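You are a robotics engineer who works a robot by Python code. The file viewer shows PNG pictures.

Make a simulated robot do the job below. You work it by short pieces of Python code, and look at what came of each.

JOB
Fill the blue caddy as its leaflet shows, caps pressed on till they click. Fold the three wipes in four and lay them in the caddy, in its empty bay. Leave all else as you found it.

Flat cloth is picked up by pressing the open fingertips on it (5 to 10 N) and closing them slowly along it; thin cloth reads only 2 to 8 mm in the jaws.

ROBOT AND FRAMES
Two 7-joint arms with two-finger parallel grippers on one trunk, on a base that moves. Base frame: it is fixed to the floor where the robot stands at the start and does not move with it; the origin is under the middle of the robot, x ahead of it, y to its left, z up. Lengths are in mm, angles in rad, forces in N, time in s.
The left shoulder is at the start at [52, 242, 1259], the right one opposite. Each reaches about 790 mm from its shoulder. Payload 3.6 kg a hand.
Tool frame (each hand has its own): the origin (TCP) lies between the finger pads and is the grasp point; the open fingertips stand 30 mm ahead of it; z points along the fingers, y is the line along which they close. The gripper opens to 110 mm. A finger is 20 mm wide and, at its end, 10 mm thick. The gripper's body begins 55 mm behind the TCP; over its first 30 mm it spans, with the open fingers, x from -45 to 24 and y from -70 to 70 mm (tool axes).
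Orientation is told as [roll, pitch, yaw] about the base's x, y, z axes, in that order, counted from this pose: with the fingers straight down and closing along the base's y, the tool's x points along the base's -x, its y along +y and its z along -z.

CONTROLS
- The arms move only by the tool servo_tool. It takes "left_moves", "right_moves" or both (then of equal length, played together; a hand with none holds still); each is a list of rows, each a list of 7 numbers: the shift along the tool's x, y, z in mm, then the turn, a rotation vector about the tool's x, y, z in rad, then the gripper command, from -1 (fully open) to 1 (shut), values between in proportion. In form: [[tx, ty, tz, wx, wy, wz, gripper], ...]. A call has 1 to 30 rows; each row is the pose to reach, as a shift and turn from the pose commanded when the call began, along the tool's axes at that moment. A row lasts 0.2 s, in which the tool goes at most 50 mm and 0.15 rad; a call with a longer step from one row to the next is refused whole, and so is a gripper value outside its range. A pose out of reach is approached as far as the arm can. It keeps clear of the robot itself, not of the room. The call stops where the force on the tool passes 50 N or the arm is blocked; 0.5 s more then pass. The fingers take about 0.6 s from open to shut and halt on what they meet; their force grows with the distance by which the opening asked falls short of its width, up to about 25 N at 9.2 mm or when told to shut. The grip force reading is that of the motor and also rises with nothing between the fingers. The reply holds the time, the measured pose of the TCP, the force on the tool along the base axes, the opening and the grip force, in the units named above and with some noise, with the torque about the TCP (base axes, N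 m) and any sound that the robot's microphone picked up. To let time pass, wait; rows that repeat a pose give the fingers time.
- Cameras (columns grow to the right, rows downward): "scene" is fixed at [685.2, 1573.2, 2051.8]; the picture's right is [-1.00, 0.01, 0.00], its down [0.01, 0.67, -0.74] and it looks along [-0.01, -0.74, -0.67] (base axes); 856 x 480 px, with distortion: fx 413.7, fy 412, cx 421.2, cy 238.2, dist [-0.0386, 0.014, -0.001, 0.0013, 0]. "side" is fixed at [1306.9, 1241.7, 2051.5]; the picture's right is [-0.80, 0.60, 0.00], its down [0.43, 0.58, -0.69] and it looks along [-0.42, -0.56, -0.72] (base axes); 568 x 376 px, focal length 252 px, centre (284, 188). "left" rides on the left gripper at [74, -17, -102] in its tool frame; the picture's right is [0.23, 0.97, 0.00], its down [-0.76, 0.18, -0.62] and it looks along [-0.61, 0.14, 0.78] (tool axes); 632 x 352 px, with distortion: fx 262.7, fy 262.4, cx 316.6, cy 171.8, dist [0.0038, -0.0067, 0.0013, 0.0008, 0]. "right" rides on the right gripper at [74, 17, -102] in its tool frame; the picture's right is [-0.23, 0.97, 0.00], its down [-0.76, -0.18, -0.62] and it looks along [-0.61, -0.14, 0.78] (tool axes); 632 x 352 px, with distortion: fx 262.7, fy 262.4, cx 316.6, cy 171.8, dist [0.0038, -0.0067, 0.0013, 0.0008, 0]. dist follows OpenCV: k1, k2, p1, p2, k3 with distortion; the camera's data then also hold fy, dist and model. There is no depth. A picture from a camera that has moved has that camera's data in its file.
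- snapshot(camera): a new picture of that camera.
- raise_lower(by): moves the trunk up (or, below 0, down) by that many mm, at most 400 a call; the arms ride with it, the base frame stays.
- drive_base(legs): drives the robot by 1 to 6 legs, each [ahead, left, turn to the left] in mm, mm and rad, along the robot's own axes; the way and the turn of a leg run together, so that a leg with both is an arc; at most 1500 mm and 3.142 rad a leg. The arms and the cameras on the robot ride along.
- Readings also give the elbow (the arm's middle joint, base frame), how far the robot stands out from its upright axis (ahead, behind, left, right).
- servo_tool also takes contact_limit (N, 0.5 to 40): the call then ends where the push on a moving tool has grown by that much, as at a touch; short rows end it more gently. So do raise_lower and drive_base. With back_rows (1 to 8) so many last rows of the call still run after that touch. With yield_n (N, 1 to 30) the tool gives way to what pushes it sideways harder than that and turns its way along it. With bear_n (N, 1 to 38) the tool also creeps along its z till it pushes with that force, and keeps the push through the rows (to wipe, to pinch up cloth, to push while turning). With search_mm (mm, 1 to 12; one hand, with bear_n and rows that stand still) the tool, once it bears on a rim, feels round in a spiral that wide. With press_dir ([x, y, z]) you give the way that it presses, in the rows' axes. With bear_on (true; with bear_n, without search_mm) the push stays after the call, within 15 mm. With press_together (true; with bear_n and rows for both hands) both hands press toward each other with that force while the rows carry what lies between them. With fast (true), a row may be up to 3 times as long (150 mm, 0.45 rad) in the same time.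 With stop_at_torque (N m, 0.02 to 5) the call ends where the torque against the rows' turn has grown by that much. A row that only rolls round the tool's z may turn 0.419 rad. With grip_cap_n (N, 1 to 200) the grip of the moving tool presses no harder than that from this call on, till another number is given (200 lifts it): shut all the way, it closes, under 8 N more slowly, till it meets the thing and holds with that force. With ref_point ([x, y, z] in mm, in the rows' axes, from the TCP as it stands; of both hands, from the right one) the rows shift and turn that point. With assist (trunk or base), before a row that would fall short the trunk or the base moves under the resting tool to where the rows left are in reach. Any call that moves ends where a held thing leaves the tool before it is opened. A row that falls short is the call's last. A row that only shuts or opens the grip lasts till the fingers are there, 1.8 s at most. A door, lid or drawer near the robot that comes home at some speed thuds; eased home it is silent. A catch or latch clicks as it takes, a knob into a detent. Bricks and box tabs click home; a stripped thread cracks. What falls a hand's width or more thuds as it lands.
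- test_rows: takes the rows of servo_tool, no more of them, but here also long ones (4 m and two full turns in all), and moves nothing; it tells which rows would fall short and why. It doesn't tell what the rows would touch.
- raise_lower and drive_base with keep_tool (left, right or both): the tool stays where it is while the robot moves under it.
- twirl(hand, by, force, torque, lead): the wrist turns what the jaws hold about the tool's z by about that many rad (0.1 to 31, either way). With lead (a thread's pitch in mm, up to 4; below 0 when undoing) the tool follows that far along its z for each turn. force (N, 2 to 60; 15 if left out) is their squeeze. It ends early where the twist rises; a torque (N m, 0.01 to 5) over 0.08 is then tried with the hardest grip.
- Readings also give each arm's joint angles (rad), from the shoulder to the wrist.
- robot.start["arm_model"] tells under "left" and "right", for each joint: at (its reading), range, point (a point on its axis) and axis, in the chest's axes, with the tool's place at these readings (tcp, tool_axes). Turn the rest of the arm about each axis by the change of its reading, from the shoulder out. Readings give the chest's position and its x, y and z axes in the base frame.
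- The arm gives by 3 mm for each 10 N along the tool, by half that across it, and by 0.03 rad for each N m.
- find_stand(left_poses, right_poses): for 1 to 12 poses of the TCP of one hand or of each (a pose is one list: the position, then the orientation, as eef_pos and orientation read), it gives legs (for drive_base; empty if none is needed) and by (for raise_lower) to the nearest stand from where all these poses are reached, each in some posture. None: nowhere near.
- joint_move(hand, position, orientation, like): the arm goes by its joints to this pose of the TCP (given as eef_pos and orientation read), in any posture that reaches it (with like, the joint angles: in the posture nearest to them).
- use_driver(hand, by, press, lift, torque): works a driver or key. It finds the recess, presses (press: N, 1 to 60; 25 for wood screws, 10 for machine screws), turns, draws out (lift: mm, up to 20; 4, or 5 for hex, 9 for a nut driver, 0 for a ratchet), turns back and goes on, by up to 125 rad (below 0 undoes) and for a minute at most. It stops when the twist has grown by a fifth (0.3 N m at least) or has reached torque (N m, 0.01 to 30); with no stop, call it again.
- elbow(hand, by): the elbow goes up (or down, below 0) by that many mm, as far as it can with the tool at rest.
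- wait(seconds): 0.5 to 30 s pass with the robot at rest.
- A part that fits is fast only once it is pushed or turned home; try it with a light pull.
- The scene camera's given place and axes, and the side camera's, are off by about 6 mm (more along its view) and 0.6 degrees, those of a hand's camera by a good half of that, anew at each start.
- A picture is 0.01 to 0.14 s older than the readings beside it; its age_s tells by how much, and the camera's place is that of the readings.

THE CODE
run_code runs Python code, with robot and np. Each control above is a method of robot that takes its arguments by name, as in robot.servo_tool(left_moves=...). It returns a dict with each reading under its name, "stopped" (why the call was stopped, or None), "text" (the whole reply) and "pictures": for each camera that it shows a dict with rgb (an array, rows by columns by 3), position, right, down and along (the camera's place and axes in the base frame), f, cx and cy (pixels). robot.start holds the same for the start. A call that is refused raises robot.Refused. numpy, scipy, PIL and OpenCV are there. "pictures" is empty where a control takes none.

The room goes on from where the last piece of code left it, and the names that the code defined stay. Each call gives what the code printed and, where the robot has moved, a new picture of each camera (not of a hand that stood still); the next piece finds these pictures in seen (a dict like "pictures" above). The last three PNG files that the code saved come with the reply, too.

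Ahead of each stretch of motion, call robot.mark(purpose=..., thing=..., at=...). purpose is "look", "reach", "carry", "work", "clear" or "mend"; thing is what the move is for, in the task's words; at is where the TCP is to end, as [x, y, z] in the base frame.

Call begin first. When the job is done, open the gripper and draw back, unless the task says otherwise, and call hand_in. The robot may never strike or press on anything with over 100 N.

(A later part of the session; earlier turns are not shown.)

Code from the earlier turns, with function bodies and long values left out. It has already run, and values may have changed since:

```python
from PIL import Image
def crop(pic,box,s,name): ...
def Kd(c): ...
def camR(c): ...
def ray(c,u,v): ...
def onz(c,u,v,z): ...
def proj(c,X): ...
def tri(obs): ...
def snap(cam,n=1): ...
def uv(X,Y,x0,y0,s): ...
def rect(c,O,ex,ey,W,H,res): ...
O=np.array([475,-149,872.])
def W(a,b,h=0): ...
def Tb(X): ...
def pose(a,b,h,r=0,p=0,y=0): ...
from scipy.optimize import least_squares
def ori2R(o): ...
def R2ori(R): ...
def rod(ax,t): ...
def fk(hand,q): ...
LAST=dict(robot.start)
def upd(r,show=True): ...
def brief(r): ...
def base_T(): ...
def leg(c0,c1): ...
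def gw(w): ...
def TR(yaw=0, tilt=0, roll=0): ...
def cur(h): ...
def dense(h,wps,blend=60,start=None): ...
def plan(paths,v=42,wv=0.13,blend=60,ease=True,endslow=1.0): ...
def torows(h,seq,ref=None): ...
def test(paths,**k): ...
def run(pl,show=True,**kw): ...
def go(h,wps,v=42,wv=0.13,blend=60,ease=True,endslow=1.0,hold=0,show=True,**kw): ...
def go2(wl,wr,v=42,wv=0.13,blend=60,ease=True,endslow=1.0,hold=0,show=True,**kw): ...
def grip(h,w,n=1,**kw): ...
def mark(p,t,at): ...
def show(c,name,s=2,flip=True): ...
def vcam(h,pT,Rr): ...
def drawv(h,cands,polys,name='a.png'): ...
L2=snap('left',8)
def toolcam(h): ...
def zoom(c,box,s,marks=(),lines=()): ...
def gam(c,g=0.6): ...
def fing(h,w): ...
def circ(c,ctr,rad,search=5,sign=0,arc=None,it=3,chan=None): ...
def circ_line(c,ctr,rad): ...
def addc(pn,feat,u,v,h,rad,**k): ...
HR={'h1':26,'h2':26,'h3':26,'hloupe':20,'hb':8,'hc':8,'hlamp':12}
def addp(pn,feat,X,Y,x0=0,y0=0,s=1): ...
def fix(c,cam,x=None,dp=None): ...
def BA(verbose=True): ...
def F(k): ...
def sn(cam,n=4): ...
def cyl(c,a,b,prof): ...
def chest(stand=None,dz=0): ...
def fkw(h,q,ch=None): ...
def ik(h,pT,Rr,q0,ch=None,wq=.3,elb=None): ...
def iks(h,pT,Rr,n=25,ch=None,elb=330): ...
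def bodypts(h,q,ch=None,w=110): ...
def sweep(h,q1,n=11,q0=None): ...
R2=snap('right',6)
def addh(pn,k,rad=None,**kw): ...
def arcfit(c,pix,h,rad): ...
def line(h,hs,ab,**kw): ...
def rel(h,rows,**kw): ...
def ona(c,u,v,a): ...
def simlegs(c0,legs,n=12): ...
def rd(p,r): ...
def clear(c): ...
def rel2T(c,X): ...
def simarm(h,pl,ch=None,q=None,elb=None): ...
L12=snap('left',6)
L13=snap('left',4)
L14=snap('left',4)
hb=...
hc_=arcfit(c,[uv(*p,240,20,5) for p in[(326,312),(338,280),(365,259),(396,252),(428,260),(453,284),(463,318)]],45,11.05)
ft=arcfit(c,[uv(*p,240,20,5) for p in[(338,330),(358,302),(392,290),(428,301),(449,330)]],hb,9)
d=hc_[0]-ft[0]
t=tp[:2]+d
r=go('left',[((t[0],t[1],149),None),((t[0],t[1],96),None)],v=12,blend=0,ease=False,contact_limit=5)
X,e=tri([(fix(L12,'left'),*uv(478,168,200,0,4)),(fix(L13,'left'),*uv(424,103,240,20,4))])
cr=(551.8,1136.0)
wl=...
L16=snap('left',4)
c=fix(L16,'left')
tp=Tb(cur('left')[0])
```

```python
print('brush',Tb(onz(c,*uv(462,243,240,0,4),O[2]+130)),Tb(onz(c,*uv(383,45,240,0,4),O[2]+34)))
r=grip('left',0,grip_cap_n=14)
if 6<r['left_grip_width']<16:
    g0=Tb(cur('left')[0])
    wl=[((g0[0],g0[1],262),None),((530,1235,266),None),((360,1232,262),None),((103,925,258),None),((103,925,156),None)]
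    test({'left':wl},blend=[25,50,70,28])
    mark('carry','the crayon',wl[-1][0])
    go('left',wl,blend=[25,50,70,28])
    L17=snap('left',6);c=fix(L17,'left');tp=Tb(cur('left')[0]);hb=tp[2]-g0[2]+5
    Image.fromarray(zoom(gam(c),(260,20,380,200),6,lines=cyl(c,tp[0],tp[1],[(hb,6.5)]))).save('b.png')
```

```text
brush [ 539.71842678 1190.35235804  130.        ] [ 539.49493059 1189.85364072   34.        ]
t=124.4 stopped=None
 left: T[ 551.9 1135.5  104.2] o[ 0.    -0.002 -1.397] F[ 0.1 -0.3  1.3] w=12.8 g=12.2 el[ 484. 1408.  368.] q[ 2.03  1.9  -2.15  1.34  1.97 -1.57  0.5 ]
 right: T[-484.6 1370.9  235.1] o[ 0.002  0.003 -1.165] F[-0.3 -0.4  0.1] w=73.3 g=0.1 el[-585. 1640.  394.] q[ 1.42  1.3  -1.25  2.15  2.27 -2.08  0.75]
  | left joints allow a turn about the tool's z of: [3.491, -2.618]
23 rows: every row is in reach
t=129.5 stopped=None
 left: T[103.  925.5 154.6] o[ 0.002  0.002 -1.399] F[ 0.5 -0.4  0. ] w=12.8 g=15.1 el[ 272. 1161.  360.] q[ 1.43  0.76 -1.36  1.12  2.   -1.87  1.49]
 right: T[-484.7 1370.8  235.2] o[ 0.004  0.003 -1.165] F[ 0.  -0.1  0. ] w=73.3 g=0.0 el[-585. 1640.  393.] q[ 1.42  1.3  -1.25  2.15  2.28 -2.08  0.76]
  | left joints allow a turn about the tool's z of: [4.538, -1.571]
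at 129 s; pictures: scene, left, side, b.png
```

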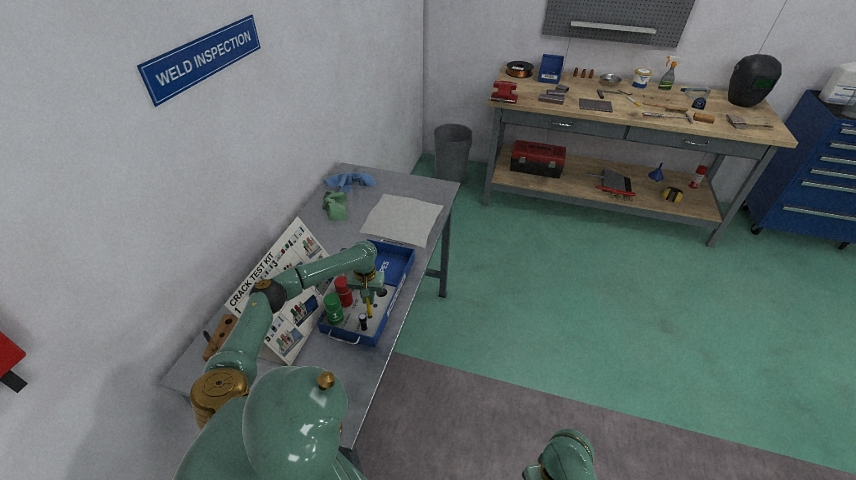

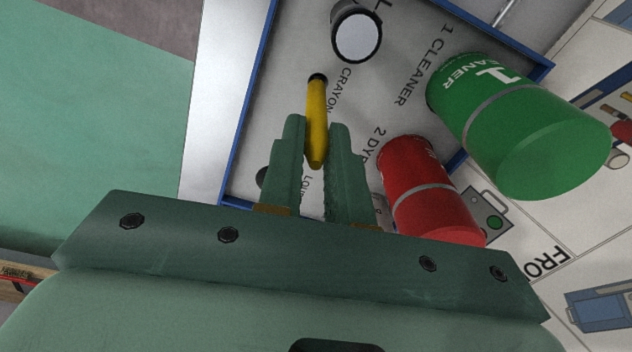

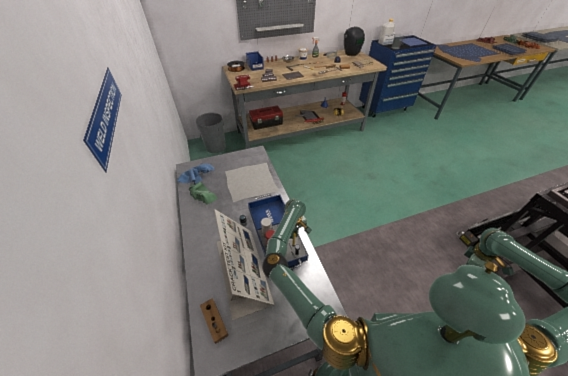

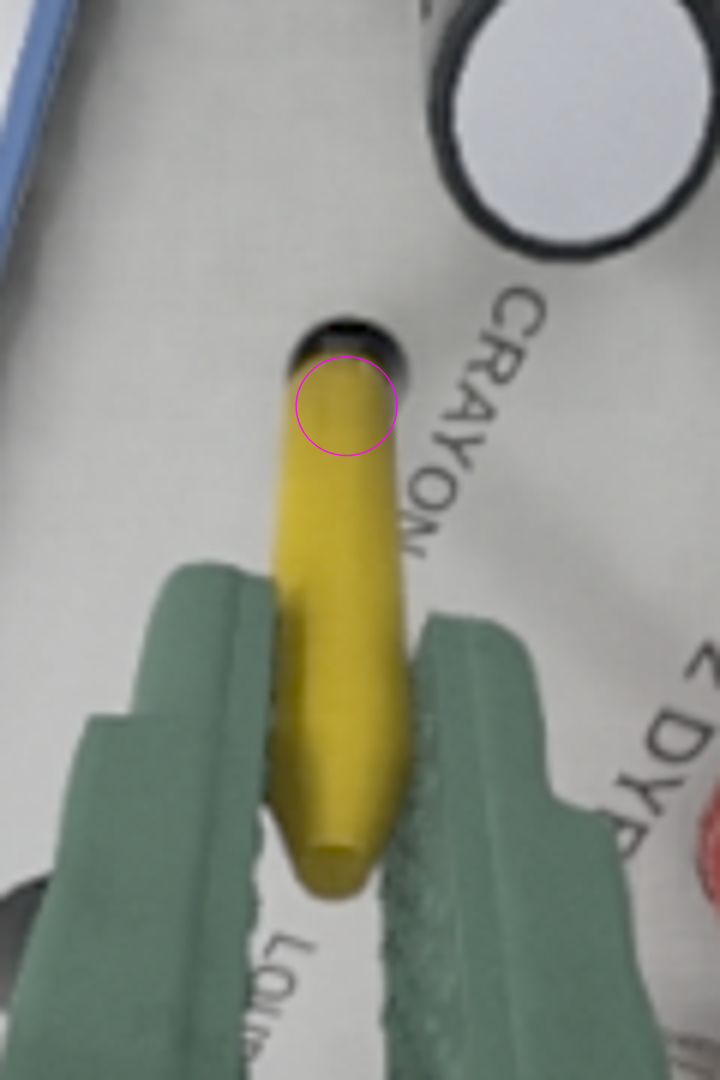

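```python
hc_=arcfit(c,[uv(*p,260,20,6) for p in[(288,372),(298,342),(321,323),(348,317),(376,324),(399,345),(409,377)]],45,8.1);print(hc_)
ft=arcfit(c,[uv(*p,260,20,6) for p in[(288,390),(305,362),(338,350),(372,361),(392,392)]],hb,6.6);print(ft,tp,hb)
d=hc_[0]-ft[0];print(d)
t=tp[:2]+d
mark('carry','the crayon',(t[0],t[1],102))
r=go('left',[((t[0],t[1],150),None),((t[0],t[1],98),None)],v=12,blend=0,ease=False,contact_limit=4)
```

```text
(array([103.29339073, 925.57153682]), array([-0.04,  0.09,  0.02, -0.02, -0.04, -0.03,  0.08]))
(array([101.98244206, 925.91080927]), array([ 0.16,  0.05, -0.08, -0.03,  0.21])) [103.04187747 925.53273928 154.6       ] 55.39999999999998
[ 1.31094867 -0.33927246]
t=132.4 stopped=stopped in row 5 (left hand): the force on the tool changed by as much as was asked; the commanded pose now lies on the row's line, as far along as the tool got
 left: T[103.9 924.9 103.8] o[ 0.002  0.002 -1.397] F[ 0.  -0.7 -0.1] w=12.8 g=14.5 el[ 262. 1163.  335.] q[ 1.33  0.73 -1.35  1.05  1.9  -1.74  1.4 ]
 right: T[-484.7 1371.   235.1] o[ 0.004  0.003 -1.165] F[-0.1 -0.1 -0.3] w=73.3 g=0.1 el[-585. 1640.  393.] q[ 1.42  1.3  -1.25  2.15  2.28 -2.08  0.76]
  | left joints allow a turn about the tool's z of: [4.363, -1.571]
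  | stopped in row 5 (left hand): the force on the tool changed by as much as was asked; the commanded pose now lies on the row's line, as far along as the tool got
at 132 s; pictures: scene, left, side
```

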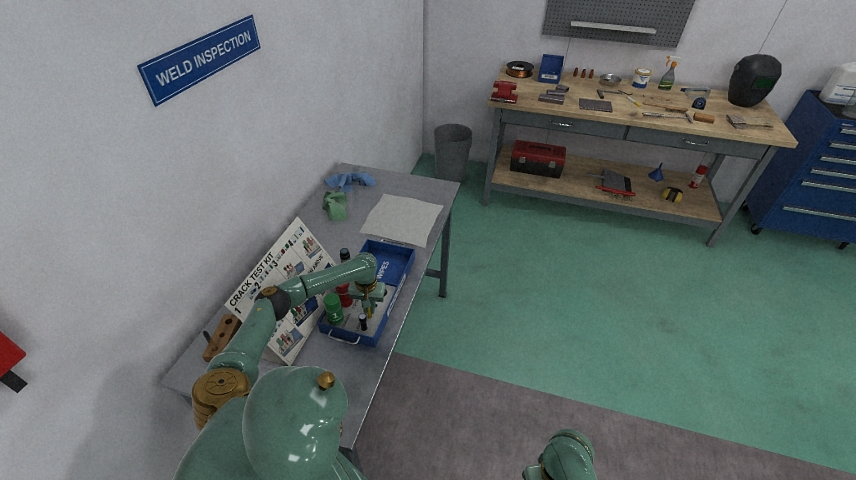

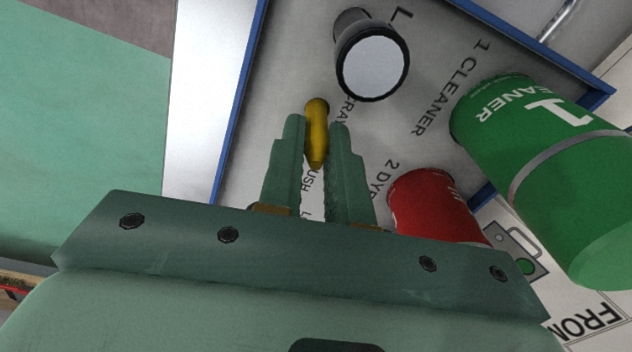

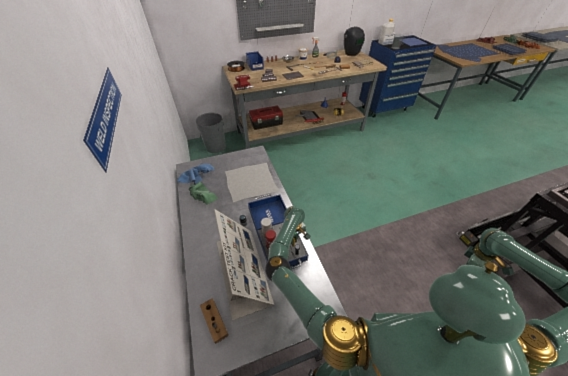

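```python
mark('clear','the crayon',(104,925,215))
grip('left',34)
br=(539.6,1190.1)
wl=[((104,925,222),None,34),((370,1232,245),None,36),((br[0],1215,225),None,36),((br[0],br[1],180),None,36),((br[0],br[1],104),TR(-80,0),36)]
mark('reach','the brush',wl[-1][0])
go('left',wl,blend=[35,70,30,20])
L18=snap('left',4);c=fix(L18,'left');tp=Tb(cur('left')[0])
Image.fromarray(zoom(gam(c),(240,0,400,230),4,lines=cyl(c,tp[0],tp[1],[(34,8),(104,6.5),(130,4)]))).save('a.png')
wl=[((tp[0],tp[1],190),None),((480,1235,240),None),((350,1228,258),None),((103.3,875.5,258),None),((103.3,875.5,156),None),((103.3,875.5,100),None)]
test({'left':wl},blend=[25,50,70,28,0])
```

```text
t=133.0 stopped=None
 left: T[104.5 925.3 103.3] o[ 0.002  0.002 -1.397] F[-0.  -0.6  0.5] w=33.8 g=0.1 el[ 263. 1164.  335.] q[ 1.33  0.73 -1.35  1.06  1.9  -1.74  1.4 ]
 right: T[-484.8 1370.8  235.1] o[ 0.004  0.003 -1.165] F[-0.1 -0.1 -0.3] w=73.3 g=0.0 el[-585. 1640.  393.] q[ 1.42  1.3  -1.25  2.15  2.28 -2.08  0.76]
  | left joints allow a turn about the tool's z of: [4.363, -1.571]
t=137.7 stopped=None
 left: T[ 539.4 1189.5  103. ] o[-0.002  0.    -1.399] F[-0.  -0.5  0.2] w=36.8 g=0.0 el[ 487. 1467.  362.] q[ 1.95  2.09 -2.05  1.58  1.9  -1.6   0.56]
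 right: T[-484.6 1370.8  235. ] o[ 0.004  0.003 -1.165] F[-0.1 -0.1  0. ] w=73.3 g=0.1 el[-585. 1640.  396.] q[ 1.44  1.31 -1.27  2.15  2.26 -2.06  0.75]
  | left joints allow a turn about the tool's z of: [3.665, -2.618]
23 rows: every row is in reach
at 138 s; pictures: scene, left, side, a.png
```

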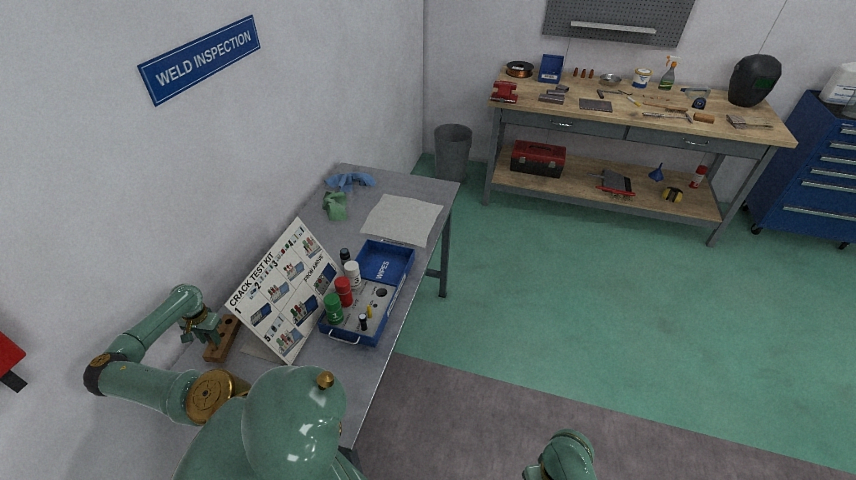

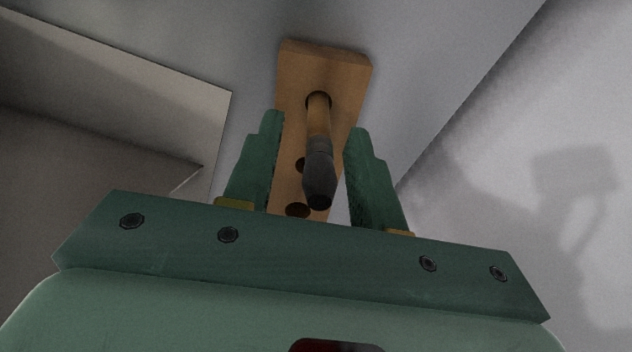

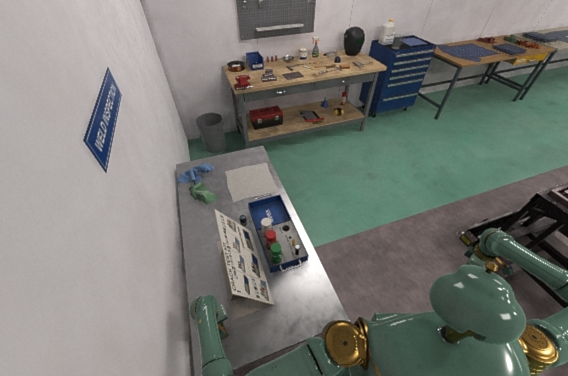

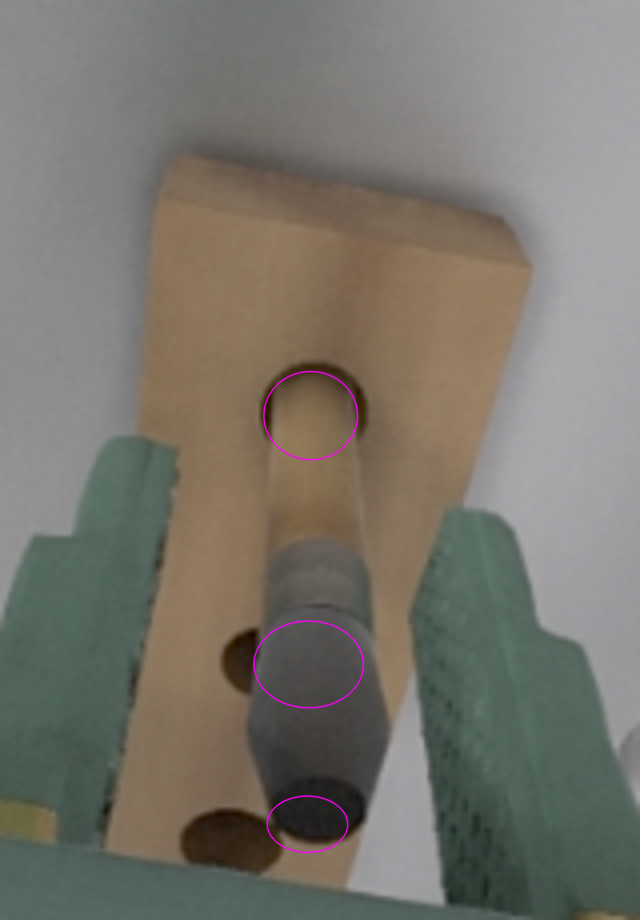

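```python
r=grip('left',0)
if 6<r['left_grip_width']<18:
    g0=Tb(cur('left')[0])
    wl=[((g0[0],g0[1],195),None),((490,1235,245),None),((330,1228,270),None),((103.3,875.5,268),None),((103.3,875.5,156),None)]
    mark('carry','the brush',wl[-1][0])
    go('left',wl,blend=[35,50,70,28])
    L19=snap('left',6);c=fix(L19,'left');tp=Tb(cur('left')[0]);hb=tp[2]-g0[2]+5
    Image.fromarray(zoom(gam(c),(260,20,380,220),6,lines=cyl(c,tp[0],tp[1],[(hb,6.5)]))).save('b.png')
```

```text
t=139.2 stopped=None
 left: T[ 539.3 1189.5  103. ] o[ 0.     0.    -1.399] F[ 0.2 -0.4 -0.1] w=14.7 g=12.9 el[ 487. 1466.  362.] q[ 1.94  2.09 -2.05  1.58  1.91 -1.6   0.56]
 right: T[-484.6 1370.9  235.1] o[ 0.004  0.003 -1.165] F[-0.2 -0.1  0.1] w=73.3 g=0.0 el[-585. 1640.  396.] q[ 1.44  1.31 -1.27  2.15  2.26 -2.06  0.75]
  | left joints allow a turn about the tool's z of: [3.665, -2.618]
t=144.0 stopped=None
 left: T[103.9 874.9 156.7] o[-0.003 -0.003 -1.397] F[ 0.2 -0.4 -0.2] w=14.7 g=14.5 el[ 201. 1150.  349.] q[ 1.39  0.52 -1.05  0.65  1.77 -1.96  1.24]
 right: T[-484.7 1370.8  235.2] o[ 0.002  0.003 -1.165] F[-0.5 -0.5 -0.1] w=73.3 g=0.0 el[-586. 1640.  394.] q[ 1.42  1.31 -1.25  2.15  2.27 -2.08  0.76]
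  | left joints allow a turn about the tool's z of: [4.189, -1.745]
at 144 s; pictures: scene, left, side, b.png
```

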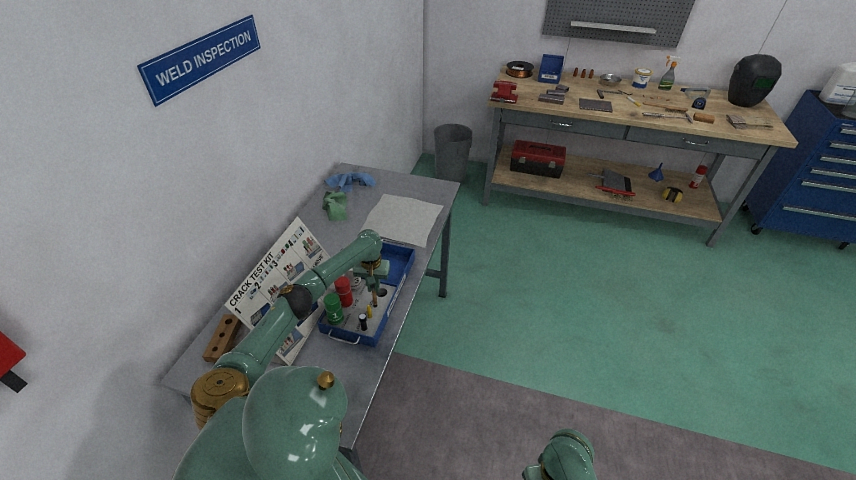

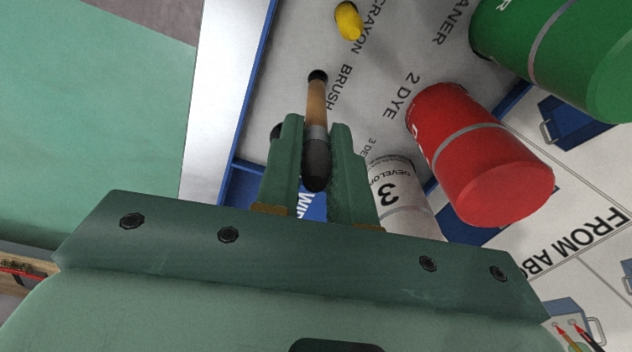

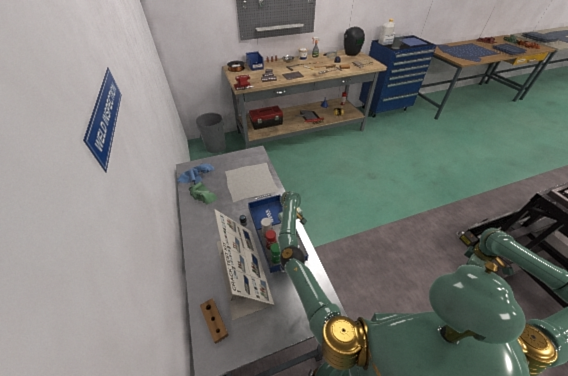

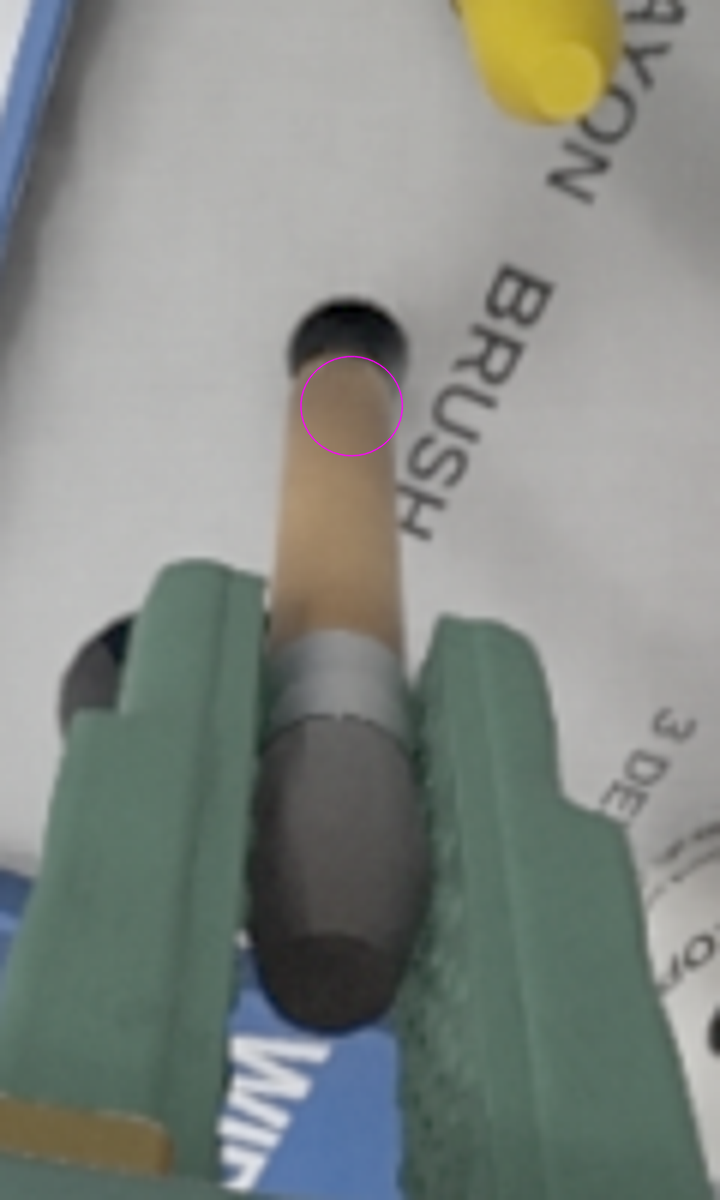

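```python
hc_=arcfit(c,[uv(*p,260,20,6) for p in[(287,355),(297,322),(321,302),(348,296),(376,303),(399,325),(409,358)]],45,8.1);print(hc_)
ft=arcfit(c,[uv(*p,260,20,6) for p in[(291,390),(307,364),(340,352),(373,363),(392,395)]],hb,6.5);print(ft,tp,hb)
d=hc_[0]-ft[0];print(d)
t=tp[:2]+d
mark('carry','the brush',(t[0],t[1],102))
r=go('left',[((t[0],t[1],149),None),((t[0],t[1],97),None)],v=12,blend=0,ease=False,contact_limit=4)
```

```text
(array([102.84960656, 876.05939694]), array([ 0.04,  0.09,  0.  , -0.02, -0.01, -0.04,  0.15]))
(array([102.50417981, 874.89534068]), array([ 0.06,  0.03, -0.04, -0.01,  0.08])) [103.91233196 874.90821648 156.7       ] 58.700000000000045
[0.34542674 1.16405626]
t=145.1 stopped=stopped in row 2 (left hand): the force on the tool changed by as much as was asked; the commanded pose now lies on the row's line, as far along as the tool got
 left: T[104.2 875.8 150.8] o[-0.003 -0.003 -1.397] F[ 0.5 -0.4 -0.6] w=14.7 g=14.9 el[ 202. 1150.  346.] q[ 1.38  0.53 -1.05  0.66  1.76 -1.94  1.24]
 right: T[-484.8 1370.9  235. ] o[ 0.004  0.003 -1.165] F[-0.1 -0.1 -0.1] w=73.3 g=0.0 el[-586. 1640.  394.] q[ 1.42  1.3  -1.25  2.15  2.27 -2.08  0.76]
  | left joints allow a turn about the tool's z of: [4.189, -1.745]
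  | stopped in row 2 (left hand): the force on the tool changed by as much as was asked; the commanded pose now lies on the row's line, as far along as the tool got
at 145 s; pictures: scene, left, side
```

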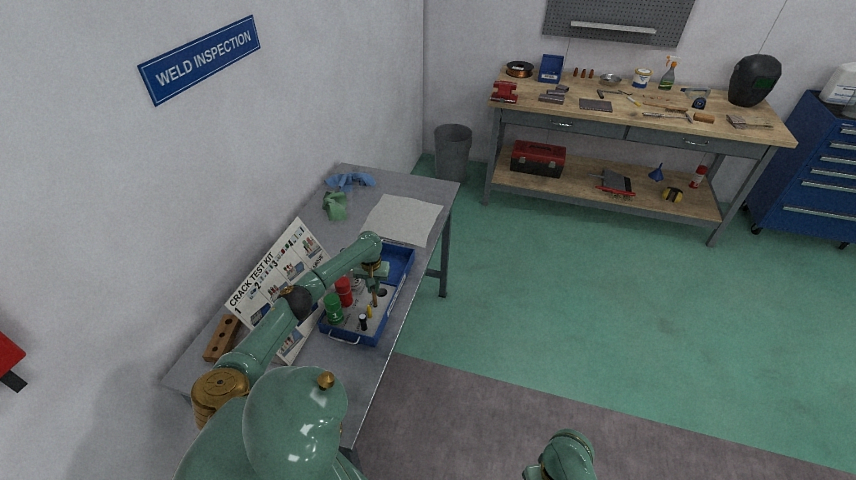

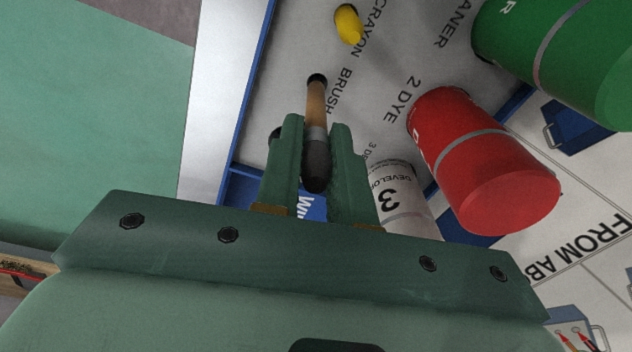

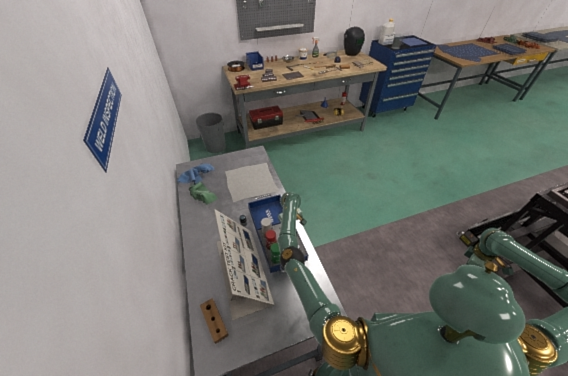

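```python
L20=snap('left',6);c=fix(L20,'left');tp=Tb(cur('left')[0]);hb=tp[2]-g0[2]+5
Image.fromarray(np.hstack([zoom(gam(L19),(290,55,345,205),8),zoom(gam(L20),(290,55,345,205),8)])).save('a.png')
s4=sn('scene',8)
Image.fromarray(zoom(gam(s4),(345,265,405,335),14,lines=cyl(s4,105.9,877.3,[(45,8),(52,6.5)]))).save('b.png')
```

```text
at 145 s; pictures: a.png, b.png
```

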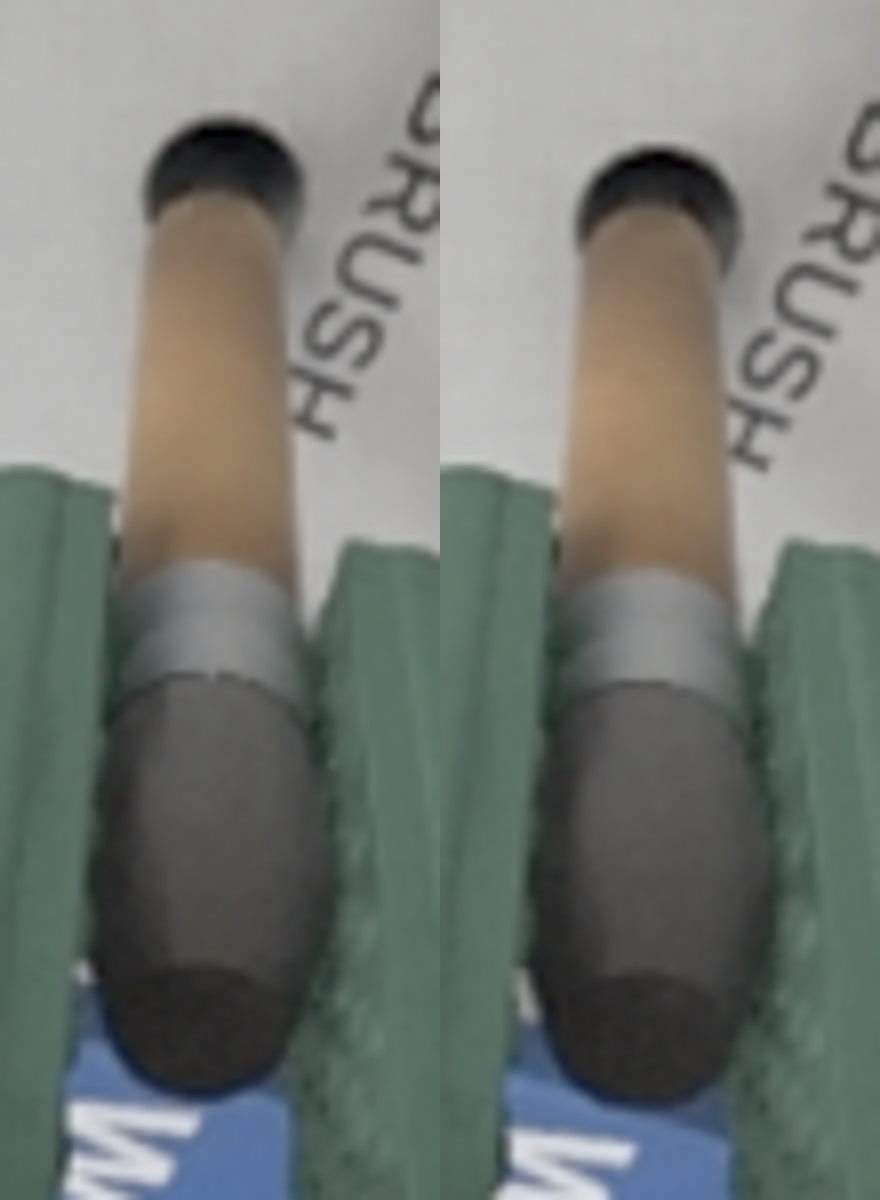

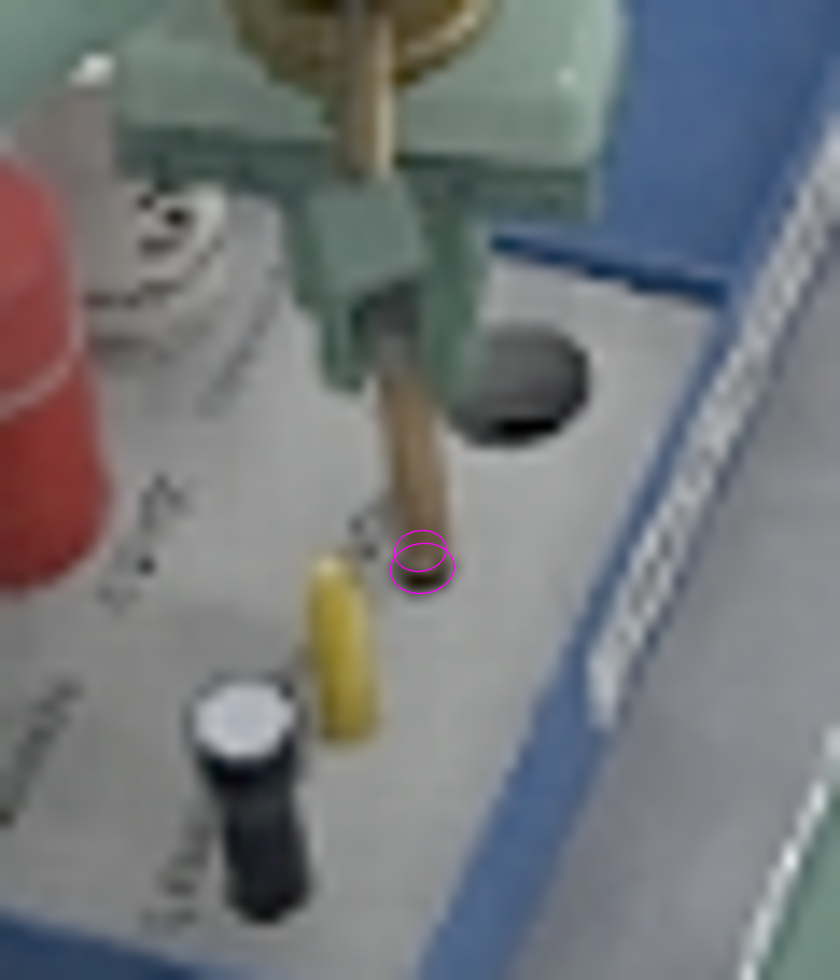

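```python
hp=[uv(X-440,Y,290,55,8) for X,Y in[(576,228),(588,180),(620,152),(657,144),(695,153),(727,183),(740,228)]]
fp=[uv(X-440,Y,290,55,8) for X,Y in[(584,252),(604,218),(648,202),(692,217),(717,258)]]
for hh in(45,46.5,48):
    E=np.array([Tb(onz(c,u,v,O[2]+hh))[:2] for u,v in hp]);s=least_squares(lambda x:np.linalg.norm(E-x[:2],axis=1)-x[2],[103,875,8]);print('hole',hh,s.x)
hc_=arcfit(c,hp,46.5,8.1);ft=arcfit(c,fp,48,6.5);print(hc_,ft)
d=hc_[0]-ft[0];print(d)
t=tp[:2]+d
mark('mend','the brush',(t[0],t[1],106))
r=line('left',[151.5,149,145,138,126,114,106,99],t,contact_limit=4)
```

```text
hole 45 [103.07001343 876.13686861   8.11792168]
hole 46.5 [102.86376448 876.6474715    8.05878926]
hole 48 [102.65751555 877.15807436   7.99965686]
(array([102.88311912, 876.60164375]), array([-0.11,  0.06,  0.05, -0.02, -0.02, -0.07,  0.02])) (array([103.52995996, 873.18792389]), array([ 0.12,  0.07, -0.07, -0.04,  0.19]))
[-0.64684084  3.41371987]
t=148.0 stopped=stopped in row 8 (left hand): the force on the tool changed by as much as was asked; the commanded pose now lies on the row's line, as far along as the tool got
 left: T[103.8 879.6 111.1] o[-0.003 -0.003 -1.397] F[ 0.  -0.4  0. ] w=14.7 g=15.1 el[ 197. 1154.  328.] q[ 1.32  0.5  -1.04  0.62  1.69 -1.84  1.17]
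 right: T[-484.7 1370.9  235.1] o[ 0.004  0.003 -1.165] F[-0.1 -0.3 -0.1] w=73.3 g=0.0 el[-586. 1640.  394.] q[ 1.42  1.3  -1.25  2.15  2.27 -2.08  0.76]
  | left joints allow a turn about the tool's z of: [4.189, -1.745]
  | stopped in row 8 (left hand): the force on the tool changed by as much as was asked; the commanded pose now lies on the row's line, as far along as the tool got
at 148 s; pictures: scene, left, side
```

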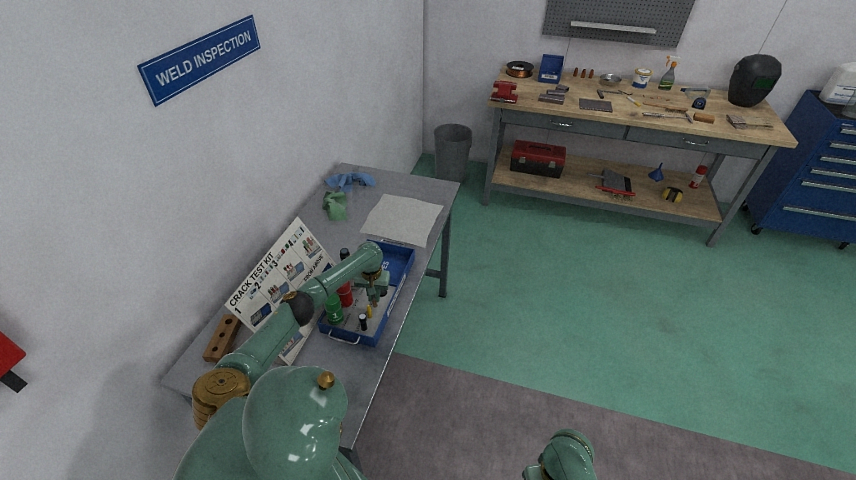

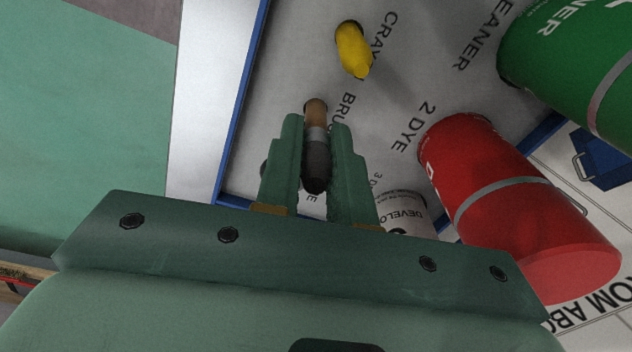

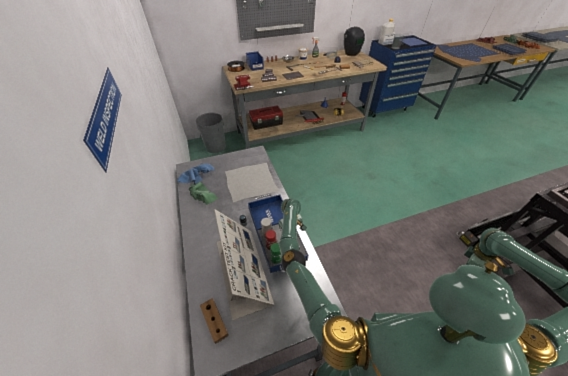

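```python
mark('clear','the brush',(56,1128,250))
grip('left',34,grip_cap_n=200)
wl=[((104,879,235),None,40),((60,1125,250),TR(-175,0),56)]
test({'left':wl},blend=30)
go('left',wl,blend=30)
cs=[base_T(),np.array([-280,1372,np.radians(-44)]),np.array([-250,900,np.radians(0)]),np.array([-218,430,0])]
legs=[leg(cs[i],cs[i+1]) for i in range(3)];print(legs)
for c in simlegs(cs[0],legs,5): print(c[:2].round(),round(np.degrees(c[2])),clear(c),rel2T(c,LAST['left_eef_pos']).round(),rel2T(c,LAST['left_elbow']).round(),rel2T(c,LAST['right_eef_pos']).round())
```

```text
t=148.6 stopped=None
 left: T[104.2 879.6 110.8] o[-0.003 -0.003 -1.397] F[ 0.4 -0.4 -0.1] w=33.6 g=0.0 el[ 197. 1154.  328.] q[ 1.31  0.51 -1.04  0.62  1.69 -1.84  1.17]
 right: T[-484.9 1370.8  235. ] o[ 0.004  0.003 -1.165] F[-0.1 -0.4 -0.2] w=73.3 g=0.1 el[-586. 1640.  394.] q[ 1.42  1.31 -1.25  2.15  2.27 -2.08  0.76]
  | left joints allow a turn about the tool's z of: [4.189, -1.745]
18 rows: every row is in reach
t=152.7 stopped=None
 left: T[  59.2 1125.6  250. ] o[ 3.000e-03  0.000e+00 -3.055e+00] F[ 0.3 -0.6  0.1] w=55.6 g=0.0 el[ 328. 1187.  351.] q[ 1.29  0.95 -1.01  2.1   2.43 -2.43  0.9 ]
 right: T[-484.8 1370.9  235. ] o[ 0.004  0.003 -1.165] F[-0.3 -0.4 -0.2] w=73.3 g=0.1 el[-586. 1640.  394.] q[ 1.42  1.3  -1.25  2.15  2.27 -2.08  0.76]
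  | left joints allow a turn about the tool's z of: [4.189, -2.443]
[[172.02926884579324, -308.9605713064264, 1.1785943808350512], [209.74594333795196, -437.0531668943808, 0.767944870877505], [32.0, -470.0, 0.0]]
[ -30. 1592.] -112 (26, 101) [  59. 1126.] [ 328. 1187.] [-485. 1371.]
[ -98. 1575.] -98 (40, 101) [  97. 1142.] [ 345. 1264.] [-489. 1253.]
[-161. 1542.] -85 (45, 103) [ 130. 1166.] [ 342. 1343.] [-466. 1138.]
[-214. 1495.] -71 (49, 109) [ 157. 1198.] [ 322. 1419.] [-416. 1031.]
[-254. 1437.] -58 (54, 116) [ 175. 1235.] [ 284. 1489.] [-343.  939.]
[-281. 1371.] -44 (60, 126) [ 185. 1275.] [ 231. 1547.] [-250.  866.]
[-304. 1277.] -35 (58, 147) [ 170. 1253.] [ 175. 1529.] [-196.  783.]
[-313. 1181.] -26 (76, 156) [ 160. 1230.] [ 122. 1503.] [-131.  708.]
[-307. 1084.] -18 (96, 150) [ 153. 1205.] [  73. 1469.] [-54. 645.]
[-286.  989.] -9 (129, 129) [ 150. 1179.] [  31. 1428.] [ 31. 594.]
[-251.  899.] 0 (171, 94) [ 151. 1153.] [  -5. 1381.] [122. 557.]
[-244.  805.] 0 (244, 87) [ 157. 1059.] [   2. 1287.] [129. 463.]
[-238.  711.] 0 (326, 81) [164. 965.] [   8. 1193.] [135. 369.]
[-231.  617.] 0 (328, 74) [170. 871.] [  14. 1099.] [142. 275.]
[-225.  523.] 0 (239, 68) [177. 777.] [  21. 1005.] [148. 181.]
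[-219.  429.] 0 (155, 62) [183. 683.] [ 27. 911.] [154.  87.]
at 153 s; pictures: scene, left, side
```

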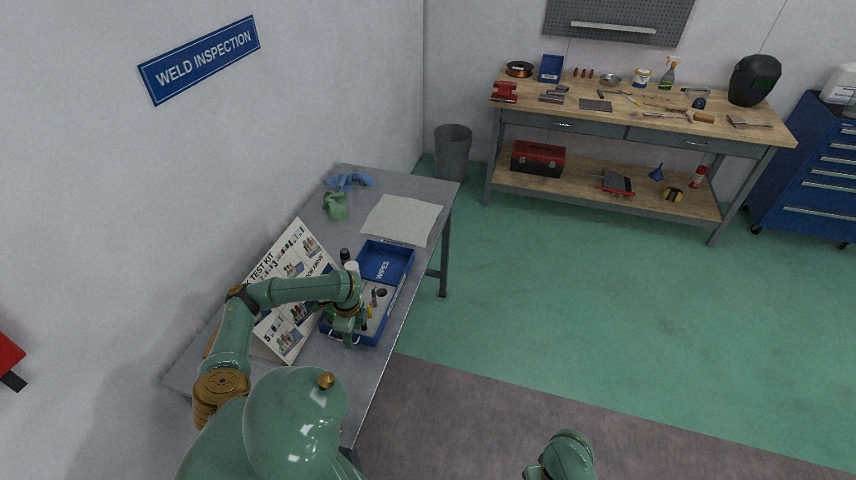

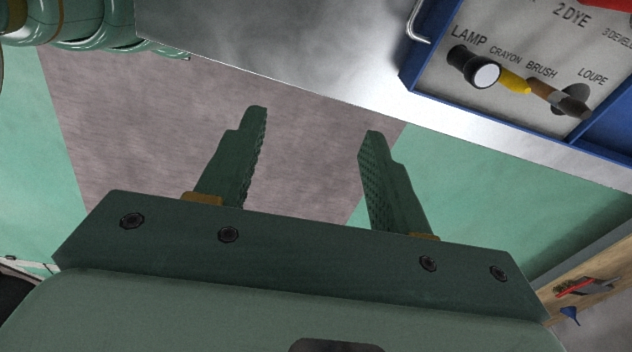

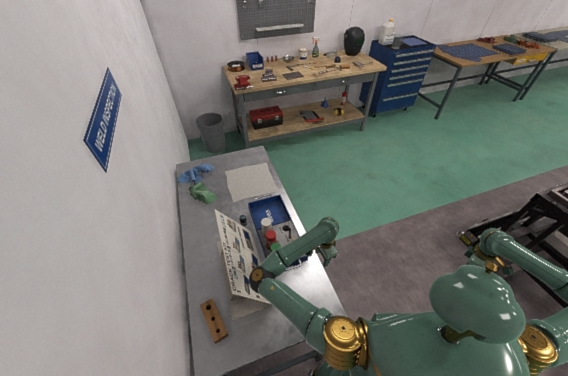

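```python
S5=snap('scene',10);D5=snap('side',10)
mark('reach','the loupe',(183,683,250))
r=upd(robot.drive_base(legs=legs));print(base_T())
L21=snap('left',4);R7=snap('right',4);show(R7,'a.png',2);show(L21,'b.png',2,False)
```

```text
t=161.6 stopped=None
 left: T[193.2 698.2 249.3] o[ 2.000e-03 -1.000e-03 -1.111e+00] F[ 0.2  0.5 -0.1] w=55.6 g=0.0 el[ 37. 926. 351.] q[ 1.28  0.95 -1.01  2.09  2.43 -2.42  0.9 ]
 right: T[161.3 101.7 235. ] o[0.004 0.003 0.776] F[ 0.2 -0.  -0.2] w=73.3 g=0.0 el[-54. -90. 394.] q[ 1.42  1.31 -1.25  2.15  2.27 -2.07  0.76]
[-2.11693069e+02  4.47422110e+02 -5.53925171e-03]
at 162 s; pictures: scene, right, left, side, a.png, b.png
```

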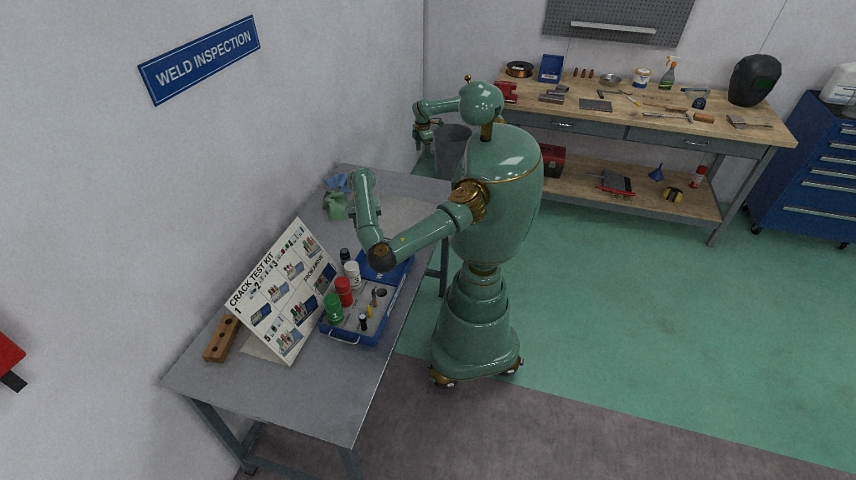

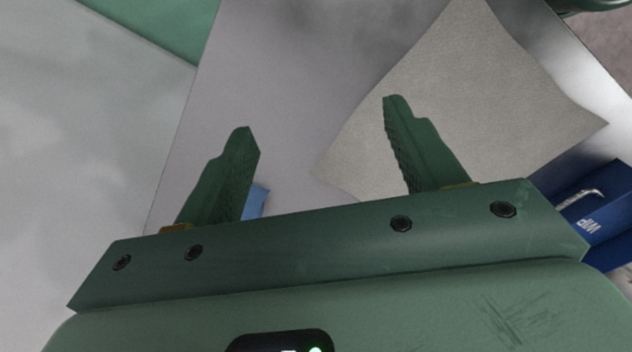

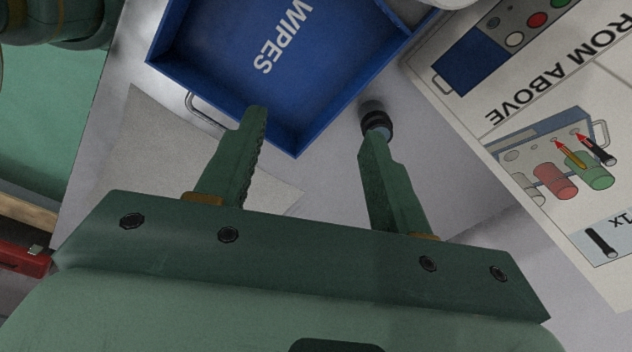

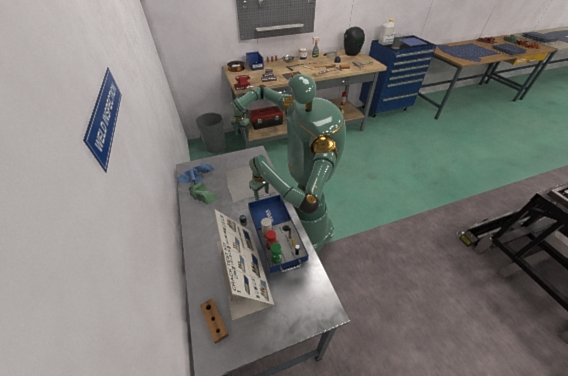

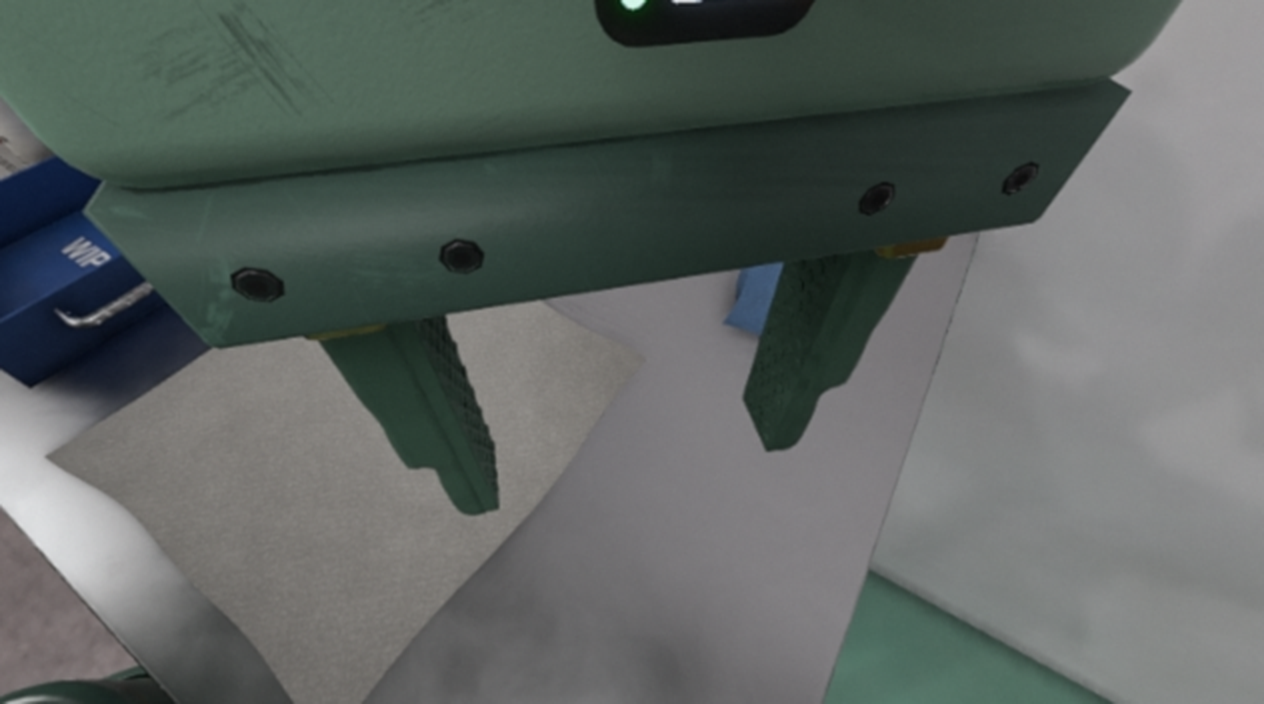

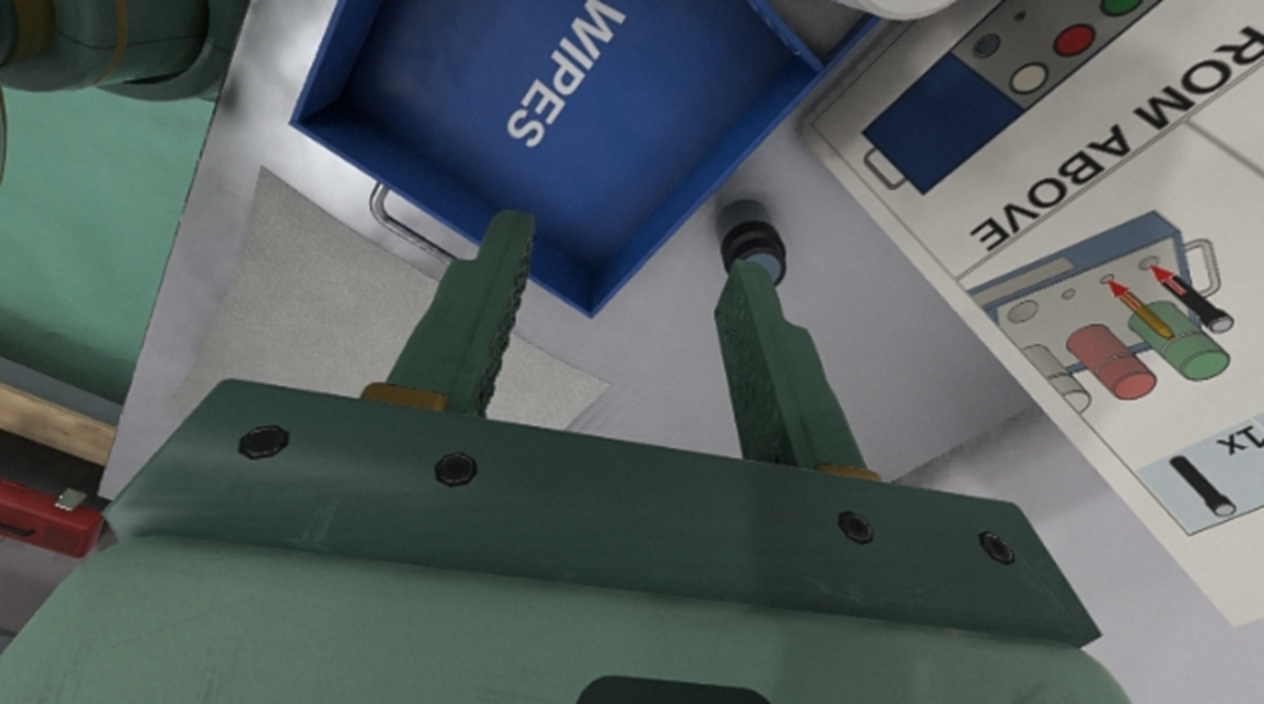

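```python
mark('reach','the loupe',(311.5,676.5,125))
go('left',[((311.5,676.5,175),TR(-90,0),56),((311.5,676.5,125),TR(-90,0),56)],blend=35)
L22=snap('left',6);c=fix(L22,'left')
lt=circ(c,(312,677,66),13.2,search=3,sign=-1);print(lt)
r2=fix(R2,'right')
Image.fromarray(np.hstack([zoom(gam(c),(260,30,380,150),7,lines=[circ_line(c,*lt[:2])]+cyl(c,*lt[0][:2],[(1,19),(36,19),(50,19)])),zoom(gam(L2),(120,50,190,120),12)])).save('a.png')
```

```text
t=163.5 stopped=None
 left: T[310.8 675.2 124.9] o[-0.002  0.003 -1.568] F[0.2 0.7 0.4] w=55.6 g=0.0 el[ 73. 824. 247.] q[ 0.97  0.52 -0.77  1.51  1.83 -2.4  -0.02]
 right: T[161.1 101.  234.9] o[0.004 0.003 0.776] F[0.4 0.  0.1] w=73.3 g=0.1 el[-54. -90. 394.] q[ 1.43  1.31 -1.25  2.15  2.28 -2.08  0.76]
  | left joints allow a turn about the tool's z of: [3.142, -3.142]
(array([311.09329662, 675.71729654,  66.        ]), np.float64(12.89790921849259), 0.09934349042883106, 72)
at 163 s; pictures: scene, left, side, a.png
```

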